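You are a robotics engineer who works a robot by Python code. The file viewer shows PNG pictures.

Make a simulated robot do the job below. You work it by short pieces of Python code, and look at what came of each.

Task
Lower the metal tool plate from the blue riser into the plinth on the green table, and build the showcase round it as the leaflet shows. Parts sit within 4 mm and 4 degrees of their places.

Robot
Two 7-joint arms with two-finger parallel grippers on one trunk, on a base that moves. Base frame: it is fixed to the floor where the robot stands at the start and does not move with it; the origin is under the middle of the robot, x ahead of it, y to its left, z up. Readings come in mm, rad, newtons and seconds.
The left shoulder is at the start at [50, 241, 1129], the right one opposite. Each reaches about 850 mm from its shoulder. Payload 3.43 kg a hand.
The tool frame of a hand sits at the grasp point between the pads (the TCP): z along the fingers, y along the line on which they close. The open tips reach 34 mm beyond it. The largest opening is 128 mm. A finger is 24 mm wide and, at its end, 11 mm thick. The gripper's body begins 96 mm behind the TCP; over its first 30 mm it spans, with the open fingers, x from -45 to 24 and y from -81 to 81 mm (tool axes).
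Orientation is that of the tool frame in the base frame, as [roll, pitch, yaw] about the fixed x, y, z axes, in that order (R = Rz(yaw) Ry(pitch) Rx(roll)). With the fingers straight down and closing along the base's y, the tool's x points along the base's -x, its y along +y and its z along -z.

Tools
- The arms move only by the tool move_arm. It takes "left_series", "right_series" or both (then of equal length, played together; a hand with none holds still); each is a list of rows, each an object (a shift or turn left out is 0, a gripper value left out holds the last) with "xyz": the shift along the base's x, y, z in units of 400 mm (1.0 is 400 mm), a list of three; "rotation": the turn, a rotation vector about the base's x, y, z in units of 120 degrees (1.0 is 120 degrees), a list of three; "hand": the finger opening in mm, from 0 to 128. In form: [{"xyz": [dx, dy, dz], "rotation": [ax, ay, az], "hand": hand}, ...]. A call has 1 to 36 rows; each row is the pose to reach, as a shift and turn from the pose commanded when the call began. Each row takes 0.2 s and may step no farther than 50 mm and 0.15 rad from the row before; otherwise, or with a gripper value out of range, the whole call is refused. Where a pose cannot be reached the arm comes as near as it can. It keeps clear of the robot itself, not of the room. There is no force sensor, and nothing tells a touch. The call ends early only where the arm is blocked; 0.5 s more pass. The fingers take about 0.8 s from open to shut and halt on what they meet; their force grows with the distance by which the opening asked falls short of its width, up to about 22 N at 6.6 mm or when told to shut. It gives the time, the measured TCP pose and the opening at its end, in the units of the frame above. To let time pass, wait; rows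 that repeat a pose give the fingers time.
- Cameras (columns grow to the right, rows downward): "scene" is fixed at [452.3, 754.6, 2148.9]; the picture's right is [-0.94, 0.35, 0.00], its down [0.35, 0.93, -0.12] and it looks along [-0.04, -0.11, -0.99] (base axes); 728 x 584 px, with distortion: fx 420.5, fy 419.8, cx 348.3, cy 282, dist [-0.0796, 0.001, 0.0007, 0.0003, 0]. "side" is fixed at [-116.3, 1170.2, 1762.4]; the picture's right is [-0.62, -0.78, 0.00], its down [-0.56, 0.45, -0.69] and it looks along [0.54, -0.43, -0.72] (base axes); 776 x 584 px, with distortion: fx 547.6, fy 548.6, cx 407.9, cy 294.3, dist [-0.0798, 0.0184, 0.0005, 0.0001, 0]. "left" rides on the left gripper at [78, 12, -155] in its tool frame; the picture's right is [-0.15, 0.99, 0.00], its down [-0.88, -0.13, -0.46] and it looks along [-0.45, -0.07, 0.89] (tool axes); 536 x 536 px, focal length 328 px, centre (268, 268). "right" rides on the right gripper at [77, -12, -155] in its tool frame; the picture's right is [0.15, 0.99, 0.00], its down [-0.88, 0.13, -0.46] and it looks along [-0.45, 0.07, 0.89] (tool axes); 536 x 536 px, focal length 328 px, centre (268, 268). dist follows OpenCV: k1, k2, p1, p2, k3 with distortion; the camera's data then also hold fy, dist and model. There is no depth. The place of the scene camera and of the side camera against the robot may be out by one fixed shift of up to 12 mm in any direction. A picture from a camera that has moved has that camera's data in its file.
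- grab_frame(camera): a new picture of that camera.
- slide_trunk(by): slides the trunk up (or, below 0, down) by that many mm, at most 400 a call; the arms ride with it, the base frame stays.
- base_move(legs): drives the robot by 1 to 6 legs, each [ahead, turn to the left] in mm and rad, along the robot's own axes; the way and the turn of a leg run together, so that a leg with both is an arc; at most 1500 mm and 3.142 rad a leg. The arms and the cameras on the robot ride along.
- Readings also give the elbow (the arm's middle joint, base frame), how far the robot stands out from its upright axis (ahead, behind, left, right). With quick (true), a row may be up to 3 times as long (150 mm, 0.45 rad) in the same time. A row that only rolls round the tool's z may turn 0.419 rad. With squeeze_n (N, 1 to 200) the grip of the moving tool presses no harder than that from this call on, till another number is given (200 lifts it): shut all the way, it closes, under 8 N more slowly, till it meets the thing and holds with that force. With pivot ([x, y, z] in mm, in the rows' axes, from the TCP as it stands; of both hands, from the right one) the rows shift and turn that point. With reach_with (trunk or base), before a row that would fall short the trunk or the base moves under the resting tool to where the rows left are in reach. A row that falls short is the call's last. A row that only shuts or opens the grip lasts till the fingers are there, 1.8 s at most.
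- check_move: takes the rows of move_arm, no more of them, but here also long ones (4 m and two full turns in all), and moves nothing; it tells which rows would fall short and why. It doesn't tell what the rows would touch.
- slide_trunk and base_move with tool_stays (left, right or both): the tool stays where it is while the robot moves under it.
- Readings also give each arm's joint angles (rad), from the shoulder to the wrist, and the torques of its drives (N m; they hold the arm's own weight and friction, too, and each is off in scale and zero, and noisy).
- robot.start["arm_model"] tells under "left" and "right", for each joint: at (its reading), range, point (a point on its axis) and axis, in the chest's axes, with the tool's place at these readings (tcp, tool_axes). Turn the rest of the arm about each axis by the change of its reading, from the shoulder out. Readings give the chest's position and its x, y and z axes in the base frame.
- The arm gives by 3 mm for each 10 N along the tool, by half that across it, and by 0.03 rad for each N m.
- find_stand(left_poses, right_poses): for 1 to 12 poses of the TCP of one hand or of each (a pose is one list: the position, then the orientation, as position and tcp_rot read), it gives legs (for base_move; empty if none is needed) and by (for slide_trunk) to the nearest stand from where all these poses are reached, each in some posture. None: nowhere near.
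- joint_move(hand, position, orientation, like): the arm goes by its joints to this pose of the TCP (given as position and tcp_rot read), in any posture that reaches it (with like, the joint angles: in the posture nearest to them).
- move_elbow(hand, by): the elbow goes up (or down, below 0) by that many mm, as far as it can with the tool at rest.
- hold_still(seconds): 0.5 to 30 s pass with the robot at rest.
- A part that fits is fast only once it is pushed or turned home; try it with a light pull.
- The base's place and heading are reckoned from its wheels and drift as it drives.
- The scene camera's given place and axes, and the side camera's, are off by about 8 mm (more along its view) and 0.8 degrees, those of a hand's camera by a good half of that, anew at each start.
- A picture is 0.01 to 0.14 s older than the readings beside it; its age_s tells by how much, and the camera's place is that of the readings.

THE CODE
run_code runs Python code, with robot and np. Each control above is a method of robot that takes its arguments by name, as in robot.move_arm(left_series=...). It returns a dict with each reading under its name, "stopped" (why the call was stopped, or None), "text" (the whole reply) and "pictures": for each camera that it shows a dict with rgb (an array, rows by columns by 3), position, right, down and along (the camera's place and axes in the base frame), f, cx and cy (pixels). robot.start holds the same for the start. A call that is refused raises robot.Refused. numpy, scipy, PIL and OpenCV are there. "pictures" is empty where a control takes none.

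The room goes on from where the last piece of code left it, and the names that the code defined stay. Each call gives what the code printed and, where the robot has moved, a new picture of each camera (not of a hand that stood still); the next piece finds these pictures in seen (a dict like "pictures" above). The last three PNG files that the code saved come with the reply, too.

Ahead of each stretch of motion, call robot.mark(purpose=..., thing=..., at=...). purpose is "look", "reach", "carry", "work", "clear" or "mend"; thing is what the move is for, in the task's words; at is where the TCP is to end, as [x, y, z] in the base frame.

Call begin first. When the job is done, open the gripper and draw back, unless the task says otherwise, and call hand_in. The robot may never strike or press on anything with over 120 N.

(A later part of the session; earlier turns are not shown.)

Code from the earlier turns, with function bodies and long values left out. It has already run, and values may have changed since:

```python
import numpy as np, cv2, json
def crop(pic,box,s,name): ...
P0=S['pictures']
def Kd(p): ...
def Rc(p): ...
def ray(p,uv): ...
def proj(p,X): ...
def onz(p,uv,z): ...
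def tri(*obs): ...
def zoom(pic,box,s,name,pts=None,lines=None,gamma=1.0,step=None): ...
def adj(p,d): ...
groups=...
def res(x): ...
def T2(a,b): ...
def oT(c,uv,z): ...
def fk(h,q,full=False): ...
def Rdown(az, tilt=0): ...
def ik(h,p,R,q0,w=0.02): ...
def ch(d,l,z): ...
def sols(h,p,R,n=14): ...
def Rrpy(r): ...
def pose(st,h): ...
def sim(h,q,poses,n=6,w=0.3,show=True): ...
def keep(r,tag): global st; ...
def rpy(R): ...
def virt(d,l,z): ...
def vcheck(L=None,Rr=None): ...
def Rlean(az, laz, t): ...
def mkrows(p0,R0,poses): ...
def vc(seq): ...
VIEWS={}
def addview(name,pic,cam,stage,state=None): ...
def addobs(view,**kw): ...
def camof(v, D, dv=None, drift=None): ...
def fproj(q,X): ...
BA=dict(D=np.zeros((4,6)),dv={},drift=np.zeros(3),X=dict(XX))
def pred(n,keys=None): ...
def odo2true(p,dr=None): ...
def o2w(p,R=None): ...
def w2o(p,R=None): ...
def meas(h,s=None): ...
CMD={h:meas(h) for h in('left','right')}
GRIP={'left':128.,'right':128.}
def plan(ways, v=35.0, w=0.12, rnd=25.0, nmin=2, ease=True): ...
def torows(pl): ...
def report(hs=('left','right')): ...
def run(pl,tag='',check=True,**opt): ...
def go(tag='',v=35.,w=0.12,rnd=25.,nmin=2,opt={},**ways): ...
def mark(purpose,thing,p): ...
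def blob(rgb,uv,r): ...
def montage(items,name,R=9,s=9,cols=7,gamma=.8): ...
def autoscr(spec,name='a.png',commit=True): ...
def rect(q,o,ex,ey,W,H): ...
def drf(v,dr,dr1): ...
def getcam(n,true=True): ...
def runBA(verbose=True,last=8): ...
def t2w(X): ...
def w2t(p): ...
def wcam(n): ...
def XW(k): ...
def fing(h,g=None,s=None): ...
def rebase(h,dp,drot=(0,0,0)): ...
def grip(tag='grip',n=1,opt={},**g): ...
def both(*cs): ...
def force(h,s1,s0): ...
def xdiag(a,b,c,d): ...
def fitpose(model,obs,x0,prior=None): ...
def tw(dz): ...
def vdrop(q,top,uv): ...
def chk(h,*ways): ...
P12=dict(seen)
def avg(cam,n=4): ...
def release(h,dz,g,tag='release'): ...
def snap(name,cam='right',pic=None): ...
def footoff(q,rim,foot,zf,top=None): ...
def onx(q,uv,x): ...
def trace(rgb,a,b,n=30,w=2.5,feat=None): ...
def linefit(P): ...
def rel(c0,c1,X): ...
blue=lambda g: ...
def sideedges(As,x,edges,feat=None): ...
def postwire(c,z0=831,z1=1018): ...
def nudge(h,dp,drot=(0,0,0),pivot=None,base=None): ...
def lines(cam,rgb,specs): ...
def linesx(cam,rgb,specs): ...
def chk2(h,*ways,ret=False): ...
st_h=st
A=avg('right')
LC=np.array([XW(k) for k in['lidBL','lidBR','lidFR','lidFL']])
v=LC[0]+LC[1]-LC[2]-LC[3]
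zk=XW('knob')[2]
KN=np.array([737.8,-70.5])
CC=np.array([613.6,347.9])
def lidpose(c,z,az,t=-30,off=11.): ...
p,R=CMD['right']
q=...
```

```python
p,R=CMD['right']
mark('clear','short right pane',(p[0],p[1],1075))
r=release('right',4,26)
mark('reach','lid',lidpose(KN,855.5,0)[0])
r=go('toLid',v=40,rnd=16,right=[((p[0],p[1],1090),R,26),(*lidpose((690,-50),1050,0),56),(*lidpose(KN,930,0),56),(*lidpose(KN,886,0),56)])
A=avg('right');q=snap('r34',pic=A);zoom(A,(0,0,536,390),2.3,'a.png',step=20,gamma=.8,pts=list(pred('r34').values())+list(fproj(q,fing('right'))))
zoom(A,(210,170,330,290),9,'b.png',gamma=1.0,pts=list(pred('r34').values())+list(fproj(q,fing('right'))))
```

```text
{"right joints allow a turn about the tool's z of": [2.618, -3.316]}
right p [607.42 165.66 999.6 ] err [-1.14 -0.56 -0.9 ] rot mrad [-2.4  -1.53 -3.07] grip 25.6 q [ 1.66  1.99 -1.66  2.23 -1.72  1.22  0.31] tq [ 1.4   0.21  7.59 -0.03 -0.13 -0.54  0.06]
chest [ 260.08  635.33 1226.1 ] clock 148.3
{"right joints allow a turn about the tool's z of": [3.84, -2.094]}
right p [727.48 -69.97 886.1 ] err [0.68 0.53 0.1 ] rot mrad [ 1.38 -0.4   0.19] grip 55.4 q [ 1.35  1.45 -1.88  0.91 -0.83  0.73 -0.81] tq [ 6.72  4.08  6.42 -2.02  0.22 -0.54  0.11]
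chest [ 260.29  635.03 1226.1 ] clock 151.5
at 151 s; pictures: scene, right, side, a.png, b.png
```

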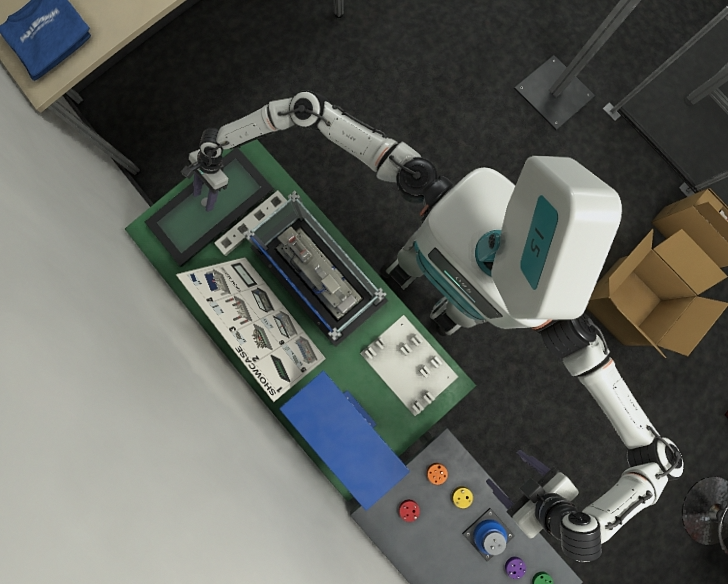

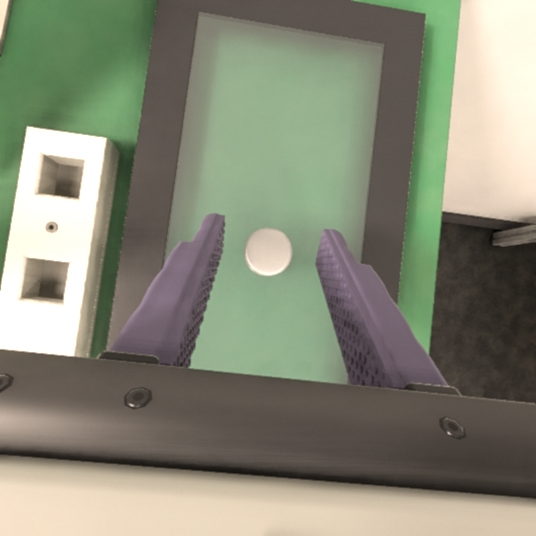

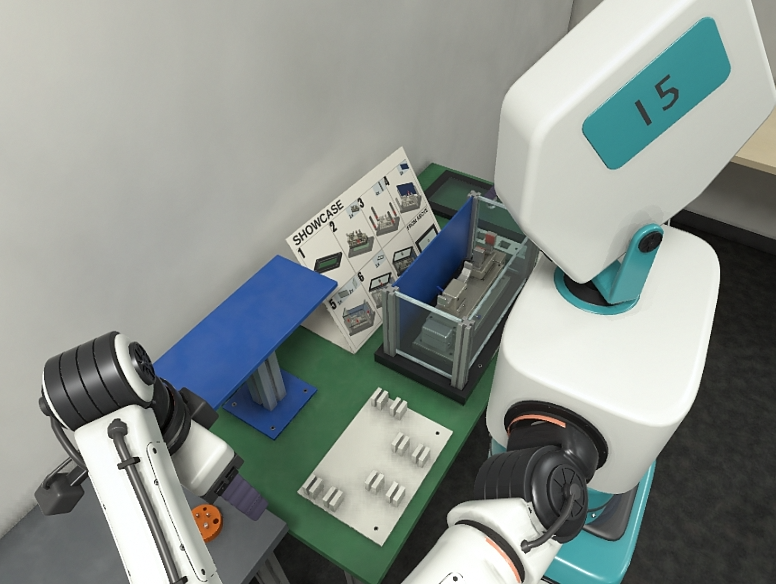

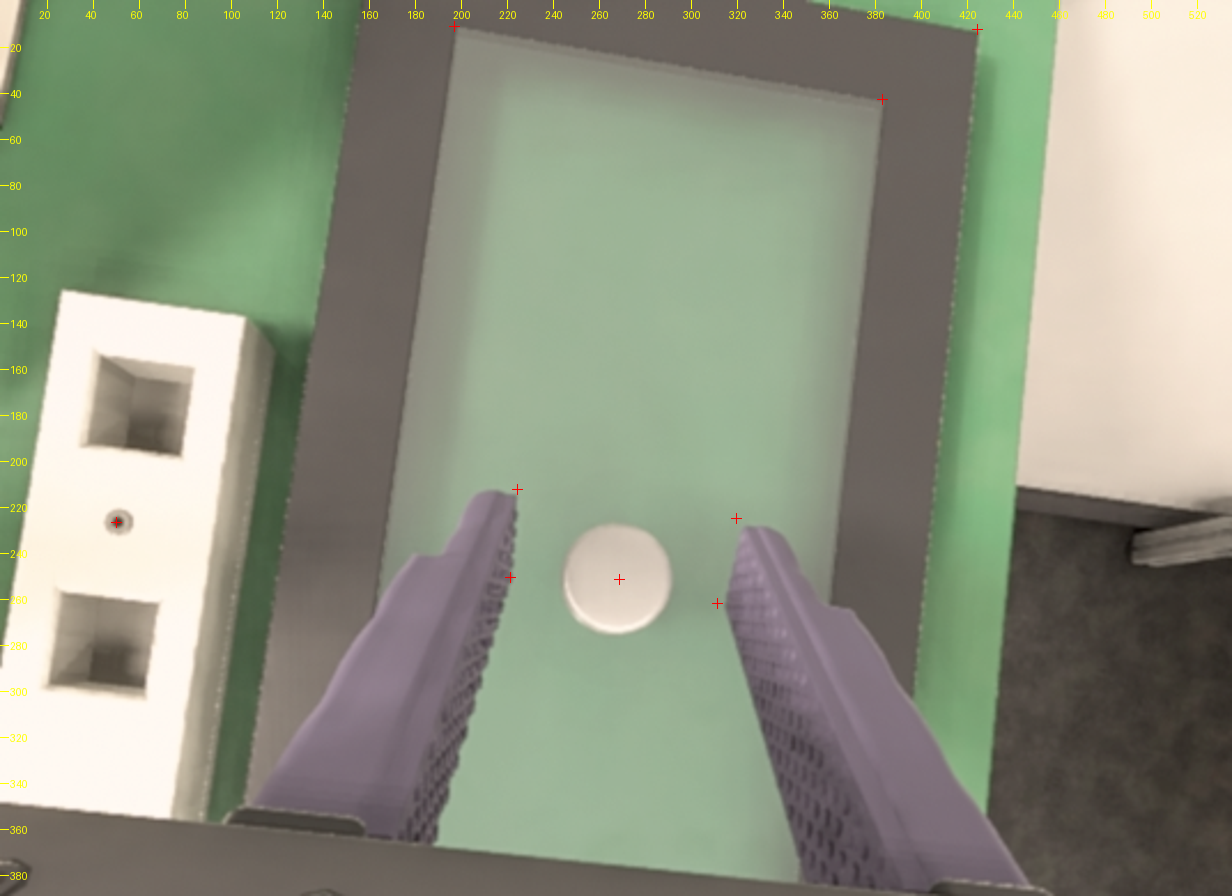

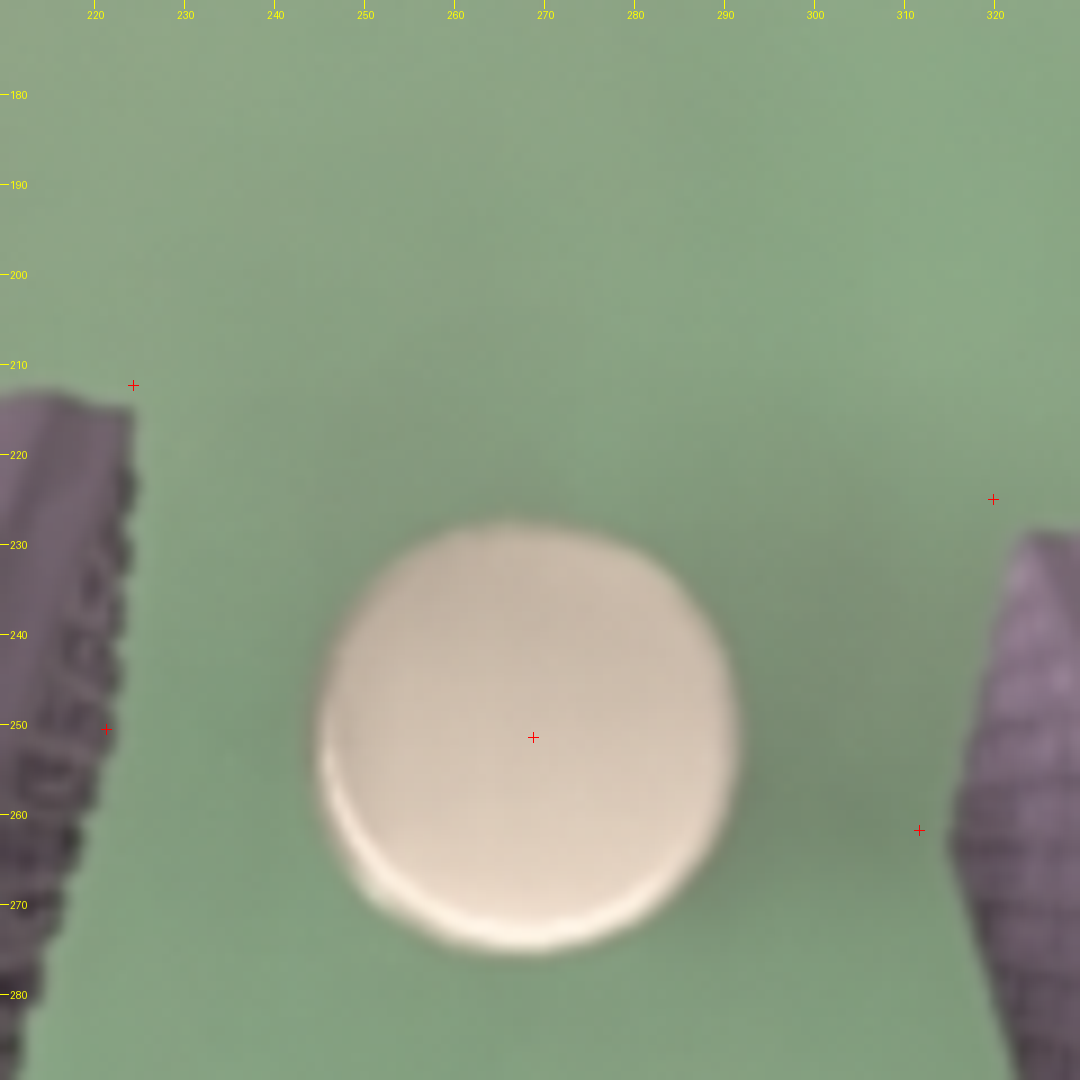

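```python
addobs('r34',rackS2=tuple(blob(A['rgb'],(51,226.5),5.5)),knob=(268.1,251.4),liBL=(197.3,11.3),liBR=(383.3,43),lidBR=(424.7,12.8))
p,R=lidpose(KN+[-0.5,0.6],856,0)
r=go('downLid',v=12,rnd=0,right=[(p,R,50)])
r=grip(right=0);st_g=st
A=avg('right');q=snap('r35',pic=A);zoom(A,(0,0,536,390),2.3,'a.png',step=20,gamma=.8,pts=list(pred('r35').values()))
```

```text
{"right joints allow a turn about the tool's z of": [4.014, -2.094]}
right p [725.34 -68.84 854.8 ] err [-0.96  1.06 -1.2 ] rot mrad [ 1.38 -0.4   0.19] grip 50.7 q [ 1.24  1.4  -1.88  0.85 -0.69  0.68 -0.92] tq [ 7.2   5.91  6.11 -2.61  0.29 -0.47  0.08]
chest [ 260.29  635.03 1226.1 ] clock 152.7
{"right joints allow a turn about the tool's z of": [4.014, -2.094]}
right p [725.44 -68.88 855.  ] err [-0.86  1.02 -1.  ] rot mrad [ 0.51 -0.4  -0.31] grip 29.2 q [ 1.24  1.4  -1.88  0.85 -0.69  0.68 -0.91] tq [ 6.96  5.96  5.99 -2.66  0.32 -0.41  0.06]
chest [ 260.33  635.13 1226.1 ] clock 154.0
at 154 s; pictures: scene, right, side, a.png
```

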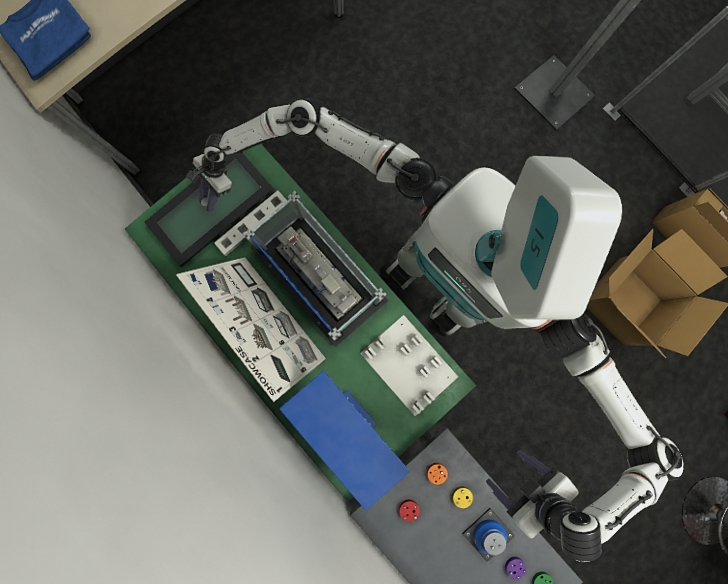

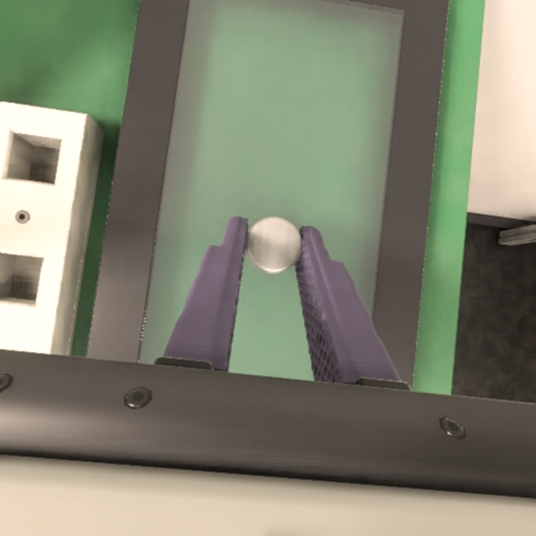

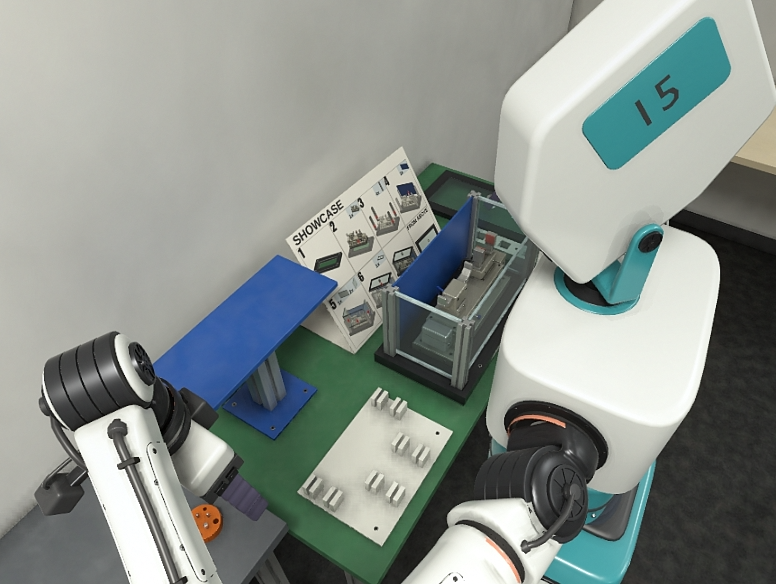

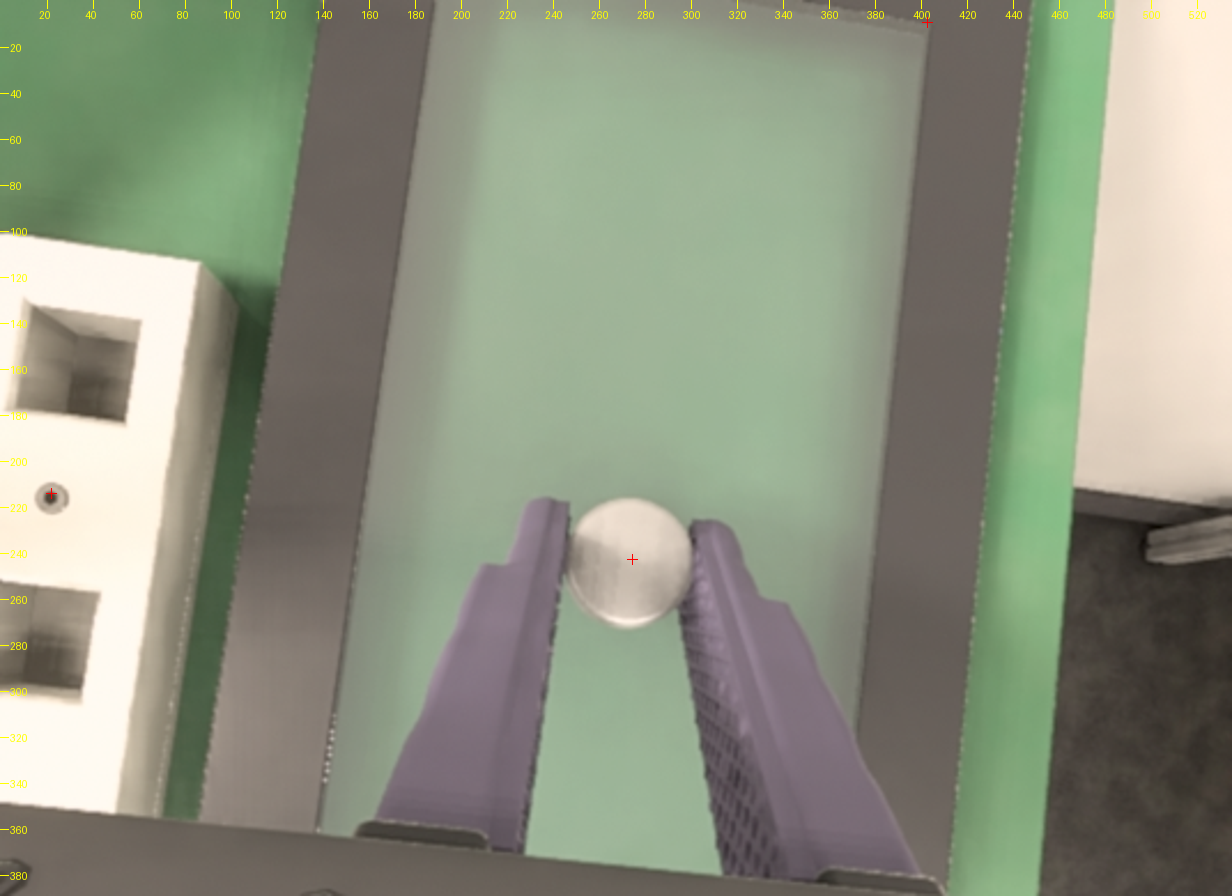

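```python
import inspect
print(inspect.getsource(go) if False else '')
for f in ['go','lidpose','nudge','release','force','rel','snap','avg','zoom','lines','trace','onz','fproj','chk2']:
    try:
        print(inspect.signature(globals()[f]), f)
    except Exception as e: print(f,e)
print(CMD['right'][0], GRIP, meas('right')[0])
print(CC,KN)
zoom(avg('right'),(0,0,536,536),2,'a.png')
zoom(avg('side'),(0,0,776,584),2,'b.png')
```

```text
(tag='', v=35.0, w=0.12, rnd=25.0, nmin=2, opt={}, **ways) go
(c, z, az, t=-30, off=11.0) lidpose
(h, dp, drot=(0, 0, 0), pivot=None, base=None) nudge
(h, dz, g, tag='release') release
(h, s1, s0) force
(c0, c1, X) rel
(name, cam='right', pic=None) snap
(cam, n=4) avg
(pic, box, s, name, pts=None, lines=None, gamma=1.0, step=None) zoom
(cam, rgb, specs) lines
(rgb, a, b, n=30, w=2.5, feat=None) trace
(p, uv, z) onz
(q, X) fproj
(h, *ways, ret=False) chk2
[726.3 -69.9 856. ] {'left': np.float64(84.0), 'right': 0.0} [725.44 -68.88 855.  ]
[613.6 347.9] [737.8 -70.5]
at 154 s; pictures: a.png, b.png
```

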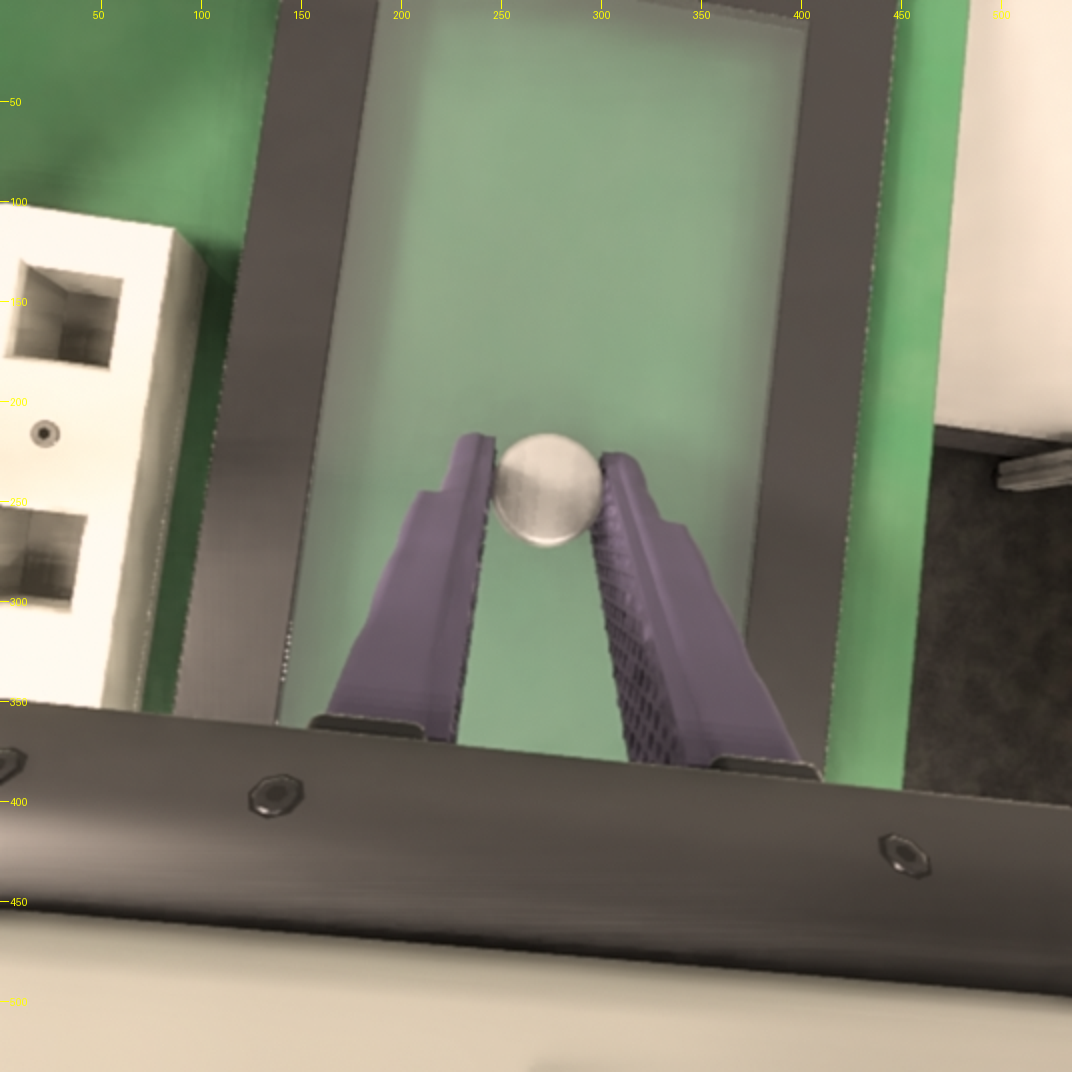

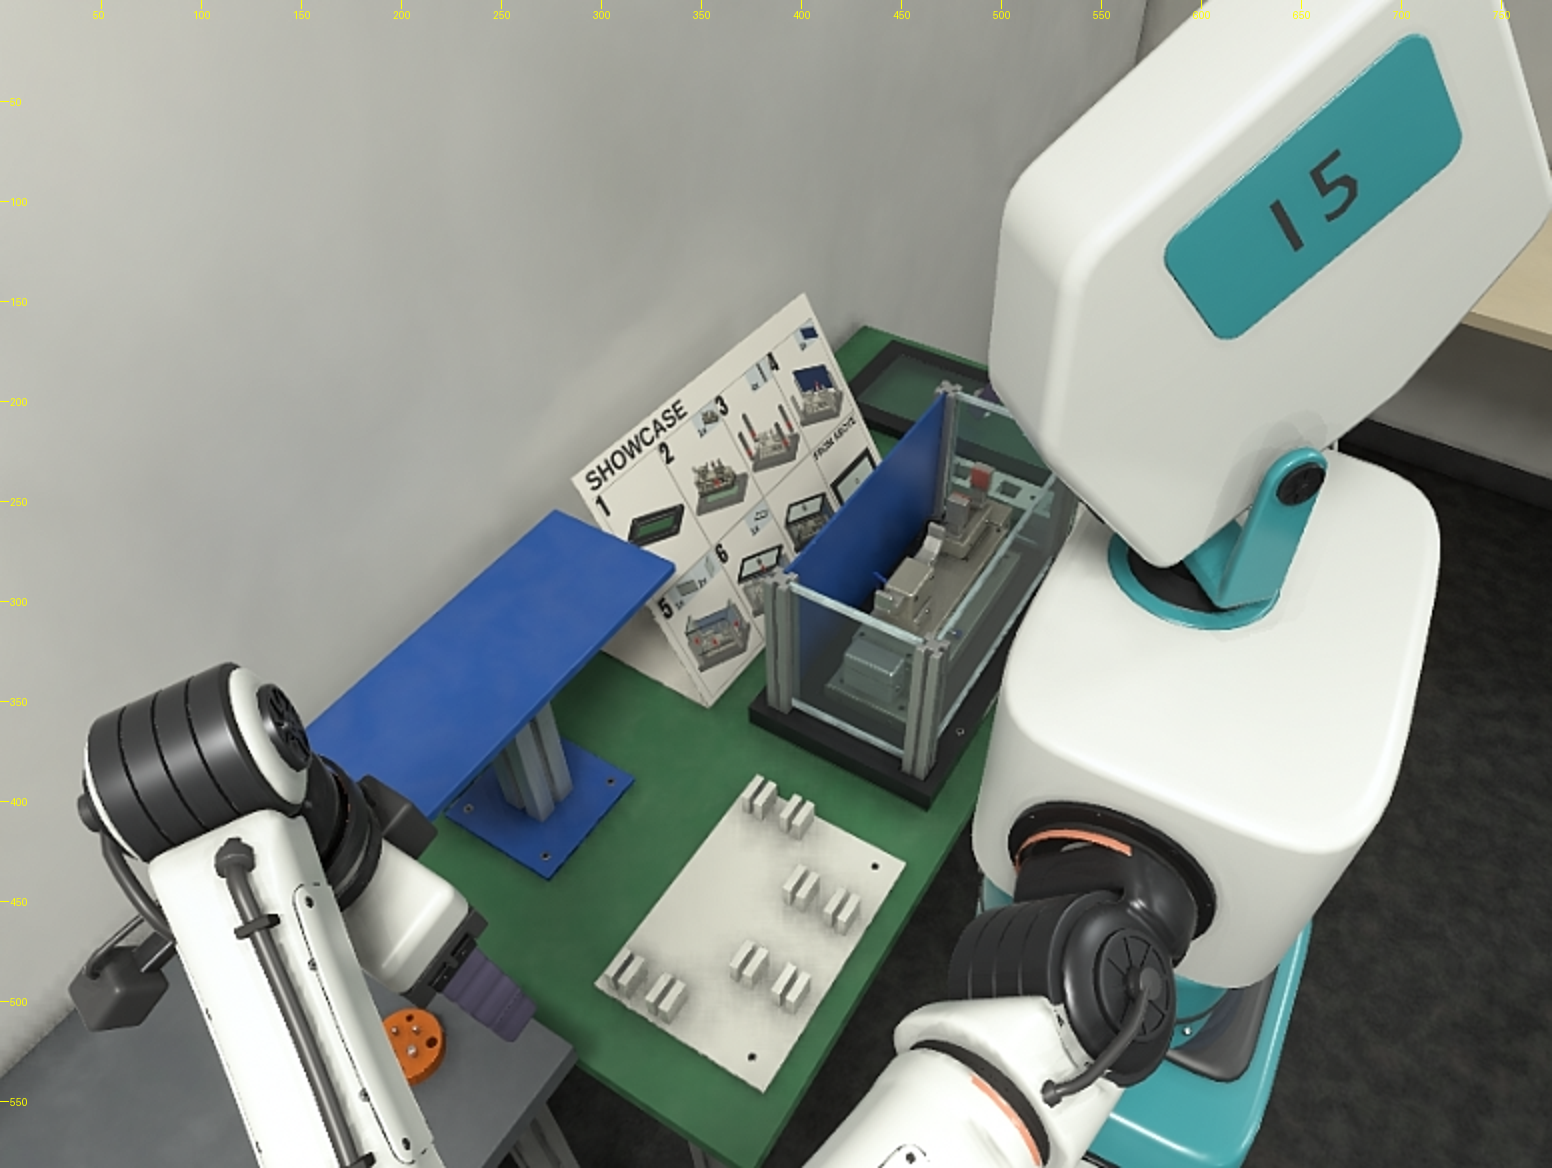

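```python
mark('carry','lid',lidpose(CC,1061,90)[0])
go('lid up',v=25,right=[lidpose(KN+np.array([-0.5,0.6]),925,0)])
st_l=st
print(force('right',st,st_g))
p36=avg('right'); c36=snap('r36',pic=p36)
zoom(p36,(0,0,536,536),2,'a.png')
```

```text
{"right joints allow a turn about the tool's z of": [3.665, -2.269]}
right p [725.11 -70.04 922.2 ] err [-1.19 -0.14 -2.8 ] rot mrad [ 1.38  1.6  -0.81] grip 29.2 q [ 1.43  1.52 -1.8   0.99 -1.02  0.83 -0.7 ] tq [ 7.92  2.55  9.03 -2.05  0.73 -0.9   0.02]
chest [ 261.22  634.37 1224.7 ] clock 155.5
[5.6  0.68 0.23]
at 155 s; pictures: scene, right, side, a.png
```

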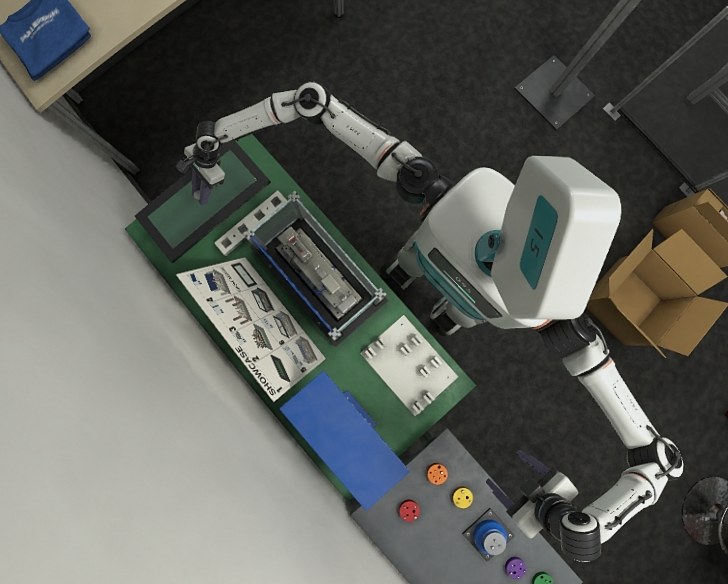

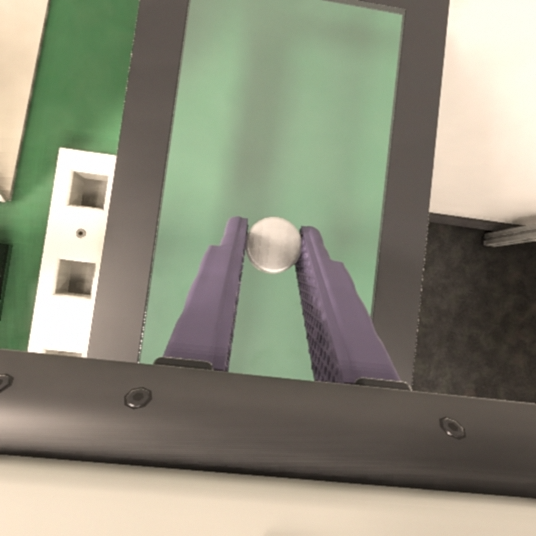

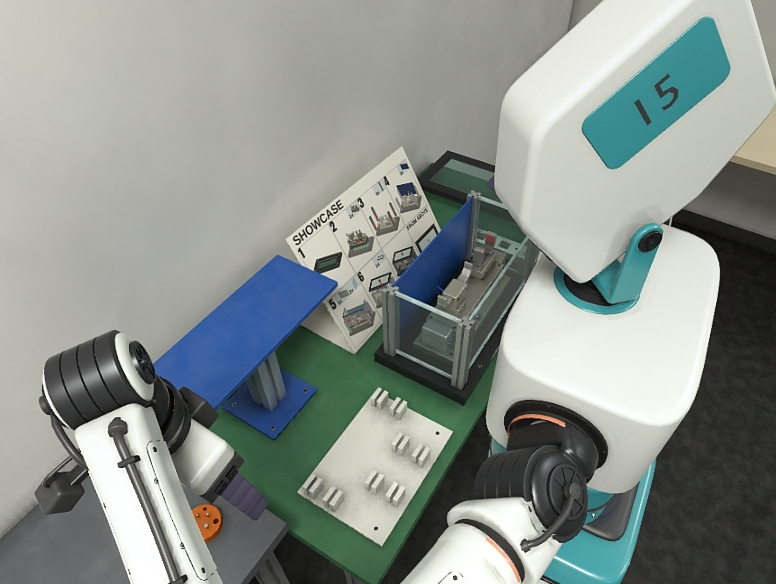

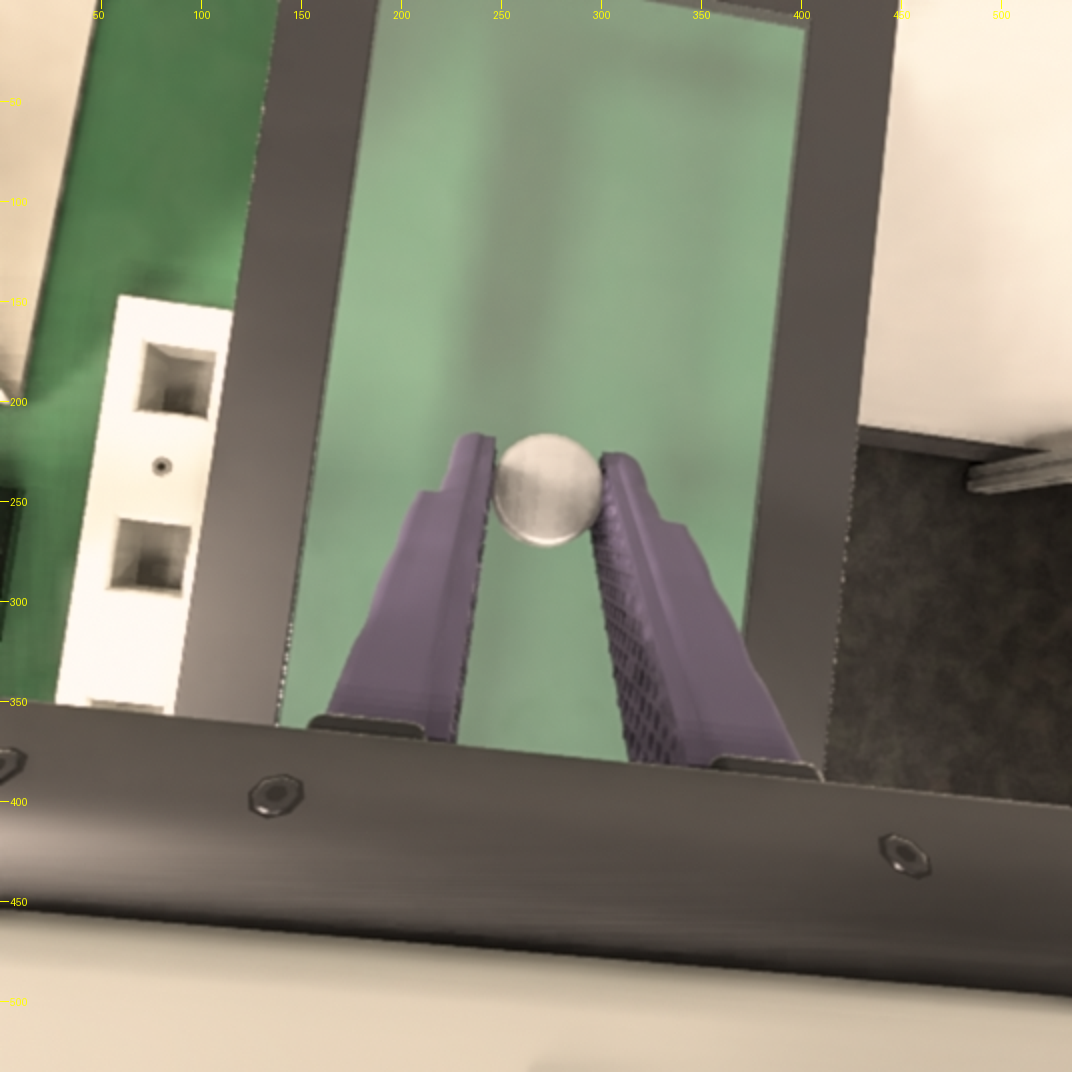

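```python
go('lid over',v=30,w=0.10,rnd=40,right=[lidpose((670,-50),1108,0),lidpose((625,200),1108,70),lidpose(CC,1102,90),lidpose(CC,1083,90)])
st_h=st
p37=avg('right'); c37=snap('r37',pic=p37)
zoom(p37,(0,0,536,536),2,'a.png')
sd37=avg('side'); sc37=avg('scene')
zoom(sd37,(360,160,580,400),5,'b.png',gamma=0.7)
zoom(sc37,(225,165,415,355),6,'c.png',gamma=0.7)
```

```text
{"right joints allow a turn about the tool's z of": [4.014, -1.92]}
right p [ 612.92  336.87 1080.4 ] err [-0.68 -0.03 -2.6 ] rot mrad [-1.59 -5.71 -1.69] grip 29.2 q [ 1.57  1.59 -1.36  2.07 -1.03  1.47 -1.01] tq [ 6.99  0.74  8.9  -1.65  1.2  -0.71  0.01]
chest [ 261.01  634.66 1224.3 ] clock 161.0
at 161 s; pictures: scene, right, side, a.png, b.png, c.png
```

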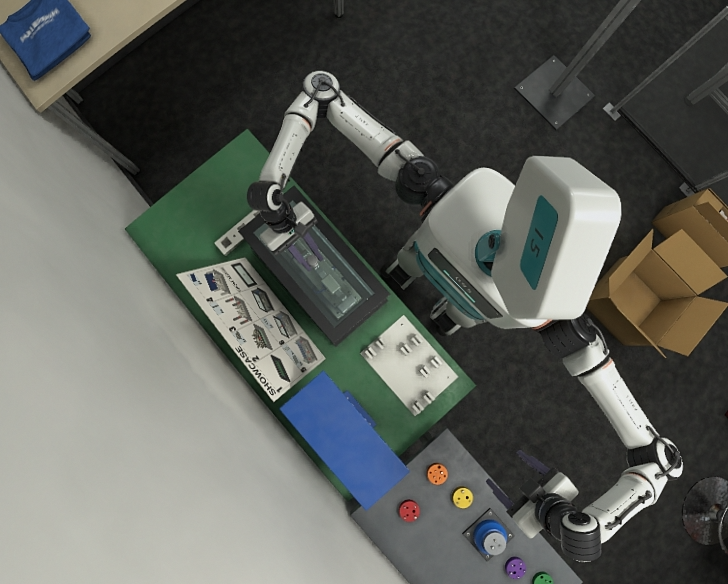

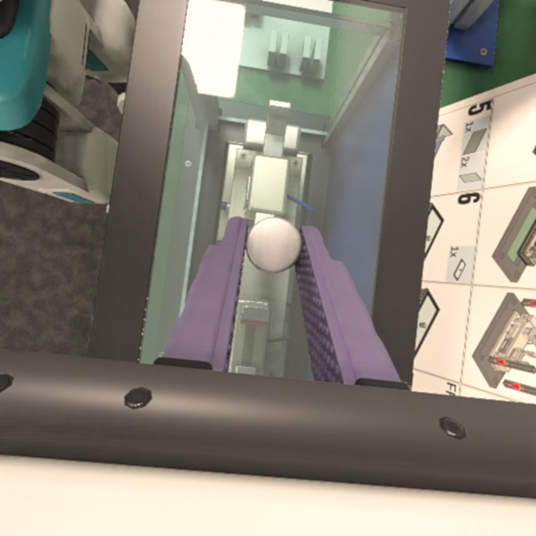

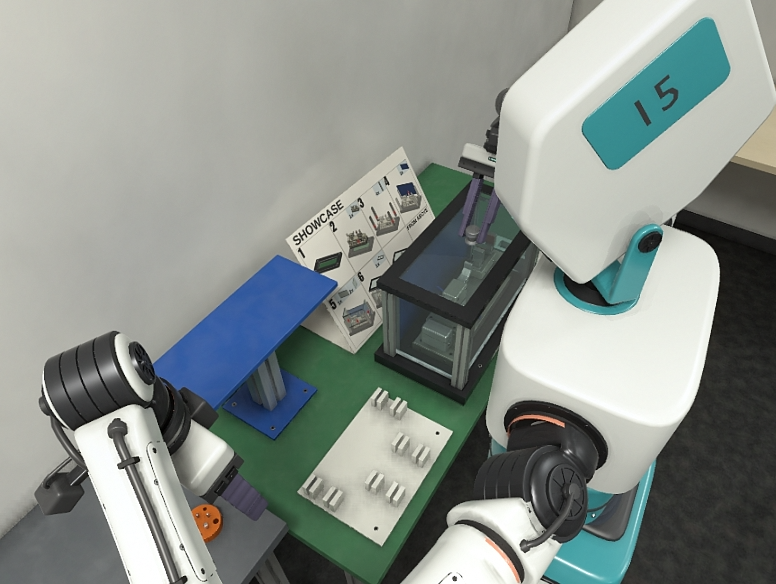

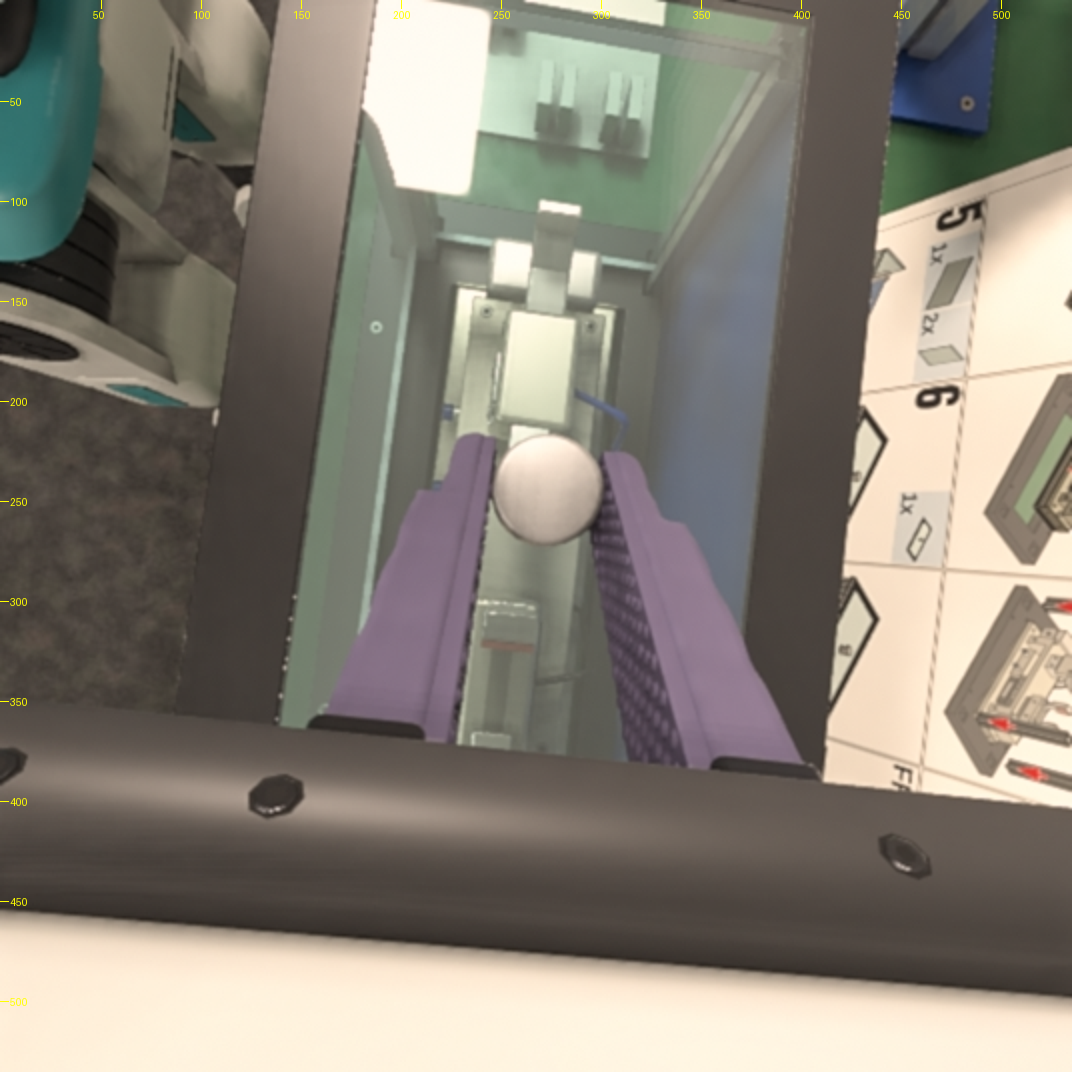

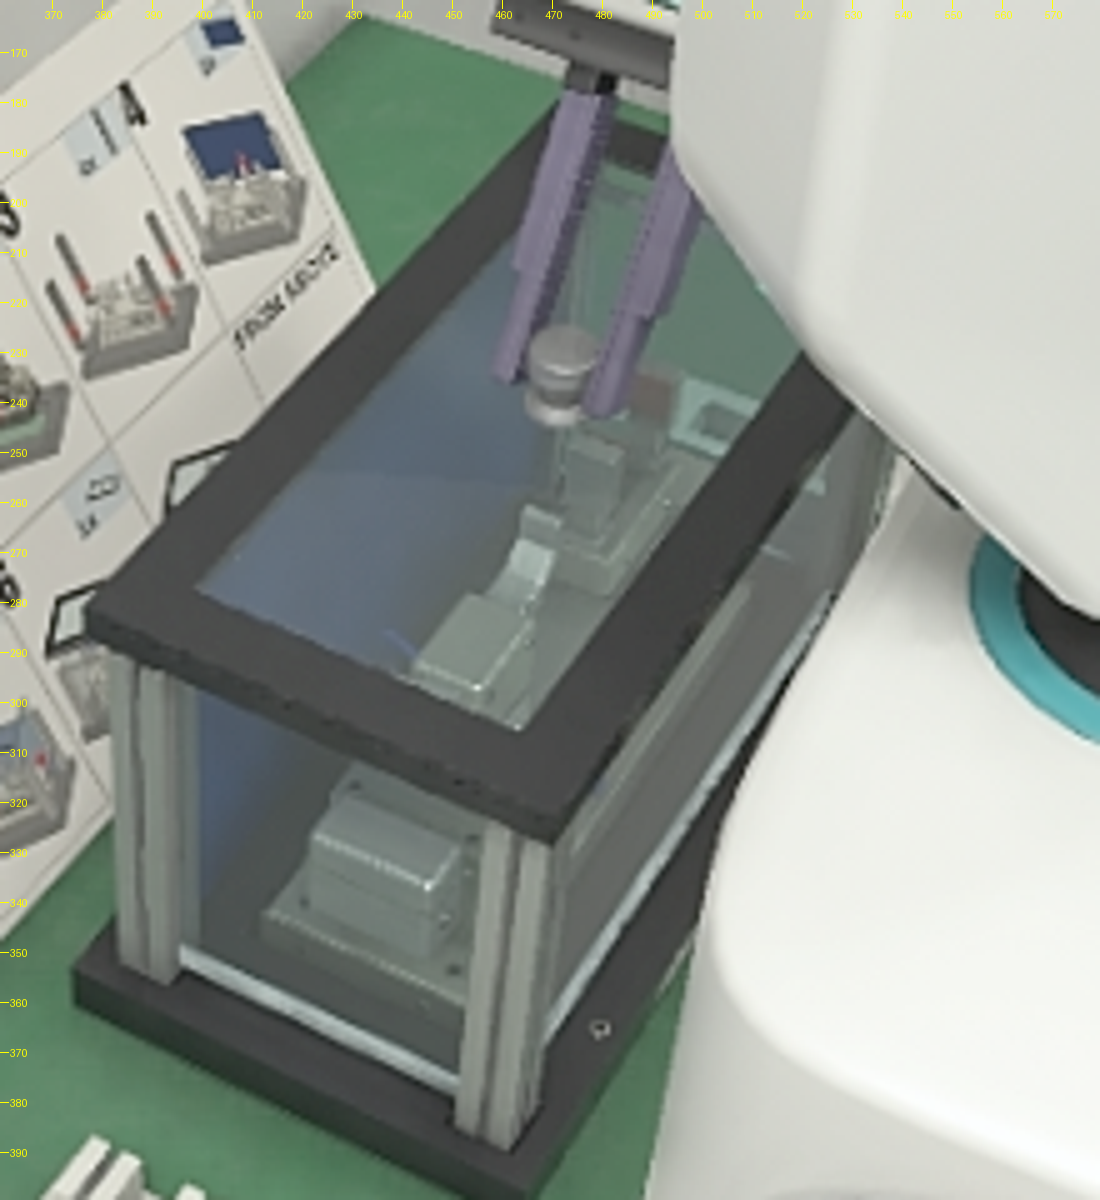

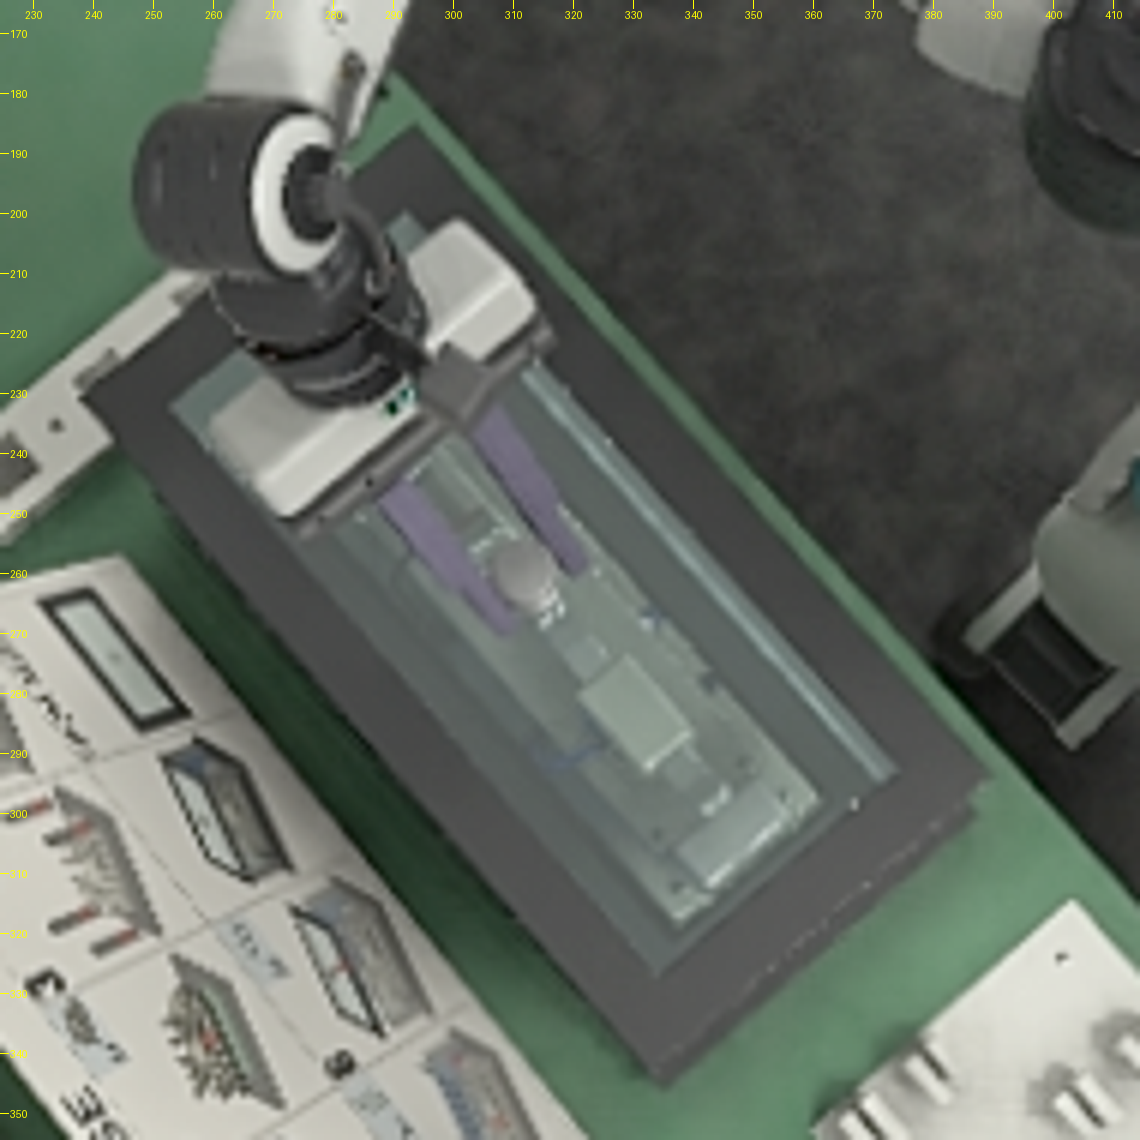

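```python
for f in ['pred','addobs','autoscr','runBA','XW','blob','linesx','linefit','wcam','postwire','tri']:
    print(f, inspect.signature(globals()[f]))
print(pred('r37'))
print(pred('r36'))
print(pred('r35'))
print(type(c37), c37.keys() if hasattr(c37,'keys') else '')
```

```text
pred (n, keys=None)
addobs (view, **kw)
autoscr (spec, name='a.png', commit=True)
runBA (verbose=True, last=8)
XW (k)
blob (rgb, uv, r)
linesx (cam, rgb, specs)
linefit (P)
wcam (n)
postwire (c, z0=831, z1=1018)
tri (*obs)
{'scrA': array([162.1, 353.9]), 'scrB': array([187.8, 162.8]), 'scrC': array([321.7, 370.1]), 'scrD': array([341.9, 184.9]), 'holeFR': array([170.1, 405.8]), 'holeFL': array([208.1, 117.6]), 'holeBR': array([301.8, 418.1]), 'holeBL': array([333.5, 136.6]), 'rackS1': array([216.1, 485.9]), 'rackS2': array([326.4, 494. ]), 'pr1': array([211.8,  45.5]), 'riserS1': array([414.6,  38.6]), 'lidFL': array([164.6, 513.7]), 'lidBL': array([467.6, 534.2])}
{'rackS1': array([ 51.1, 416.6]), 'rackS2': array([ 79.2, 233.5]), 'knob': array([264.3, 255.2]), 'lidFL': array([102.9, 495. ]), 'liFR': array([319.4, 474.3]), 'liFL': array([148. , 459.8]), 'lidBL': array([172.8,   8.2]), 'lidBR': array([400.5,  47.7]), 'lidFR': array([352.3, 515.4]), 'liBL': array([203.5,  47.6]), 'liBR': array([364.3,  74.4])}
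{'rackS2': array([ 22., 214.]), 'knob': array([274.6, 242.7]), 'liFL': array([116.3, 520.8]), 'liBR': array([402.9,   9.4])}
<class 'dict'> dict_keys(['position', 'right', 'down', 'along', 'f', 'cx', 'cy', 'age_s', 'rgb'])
at 161 s; pictures: none, as the robot has not moved
```

```python
print(list(OBS.keys()) if 'OBS' in globals() and hasattr(OBS,'keys') else None)
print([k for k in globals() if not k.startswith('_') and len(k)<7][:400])
zoom(p37,(170,100,350,200),7,'a.png',step=10)
zoom(p37,(300,0,420,80),10,'b.png',step=10,gamma=1.0)
zoom(p37,(440,20,520,80),10,'c.png',step=10,gamma=1.0)
```

```text
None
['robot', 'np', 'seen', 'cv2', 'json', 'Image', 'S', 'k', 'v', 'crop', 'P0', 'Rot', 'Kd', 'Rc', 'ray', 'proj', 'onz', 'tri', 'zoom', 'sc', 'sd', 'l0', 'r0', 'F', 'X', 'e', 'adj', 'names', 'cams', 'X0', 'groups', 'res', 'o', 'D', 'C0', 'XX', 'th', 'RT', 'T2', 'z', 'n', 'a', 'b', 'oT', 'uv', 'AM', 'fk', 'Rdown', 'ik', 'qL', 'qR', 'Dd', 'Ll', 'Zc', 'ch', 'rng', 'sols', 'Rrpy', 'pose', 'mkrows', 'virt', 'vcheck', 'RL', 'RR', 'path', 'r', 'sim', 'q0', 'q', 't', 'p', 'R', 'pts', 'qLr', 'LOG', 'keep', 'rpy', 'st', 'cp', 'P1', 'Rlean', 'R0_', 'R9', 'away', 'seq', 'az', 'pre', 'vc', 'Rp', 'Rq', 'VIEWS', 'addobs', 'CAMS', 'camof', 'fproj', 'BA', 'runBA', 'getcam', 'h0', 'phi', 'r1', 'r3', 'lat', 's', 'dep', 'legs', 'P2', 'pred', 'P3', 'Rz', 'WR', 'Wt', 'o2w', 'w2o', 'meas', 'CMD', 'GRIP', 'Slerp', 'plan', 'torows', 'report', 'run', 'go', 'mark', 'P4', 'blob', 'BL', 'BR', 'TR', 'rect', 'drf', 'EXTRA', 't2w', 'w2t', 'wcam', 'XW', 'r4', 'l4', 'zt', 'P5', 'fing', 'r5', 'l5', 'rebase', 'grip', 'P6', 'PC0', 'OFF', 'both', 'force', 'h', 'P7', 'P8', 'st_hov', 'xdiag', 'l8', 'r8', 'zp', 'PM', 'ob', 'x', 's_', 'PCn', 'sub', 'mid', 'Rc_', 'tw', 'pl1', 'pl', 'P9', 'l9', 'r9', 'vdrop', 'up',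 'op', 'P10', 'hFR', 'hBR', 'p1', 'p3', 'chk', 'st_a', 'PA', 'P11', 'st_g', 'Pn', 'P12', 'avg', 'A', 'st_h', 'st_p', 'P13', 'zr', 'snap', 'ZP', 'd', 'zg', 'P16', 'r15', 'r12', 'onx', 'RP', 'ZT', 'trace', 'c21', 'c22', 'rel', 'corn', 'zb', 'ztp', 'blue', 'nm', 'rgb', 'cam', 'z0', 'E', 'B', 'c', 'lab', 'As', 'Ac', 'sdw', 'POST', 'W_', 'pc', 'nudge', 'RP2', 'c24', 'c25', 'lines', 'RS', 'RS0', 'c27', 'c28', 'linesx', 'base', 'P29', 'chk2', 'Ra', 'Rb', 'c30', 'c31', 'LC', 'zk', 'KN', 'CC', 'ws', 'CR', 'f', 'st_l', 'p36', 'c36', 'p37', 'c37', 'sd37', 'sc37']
at 161 s; pictures: a.png, b.png, c.png
```

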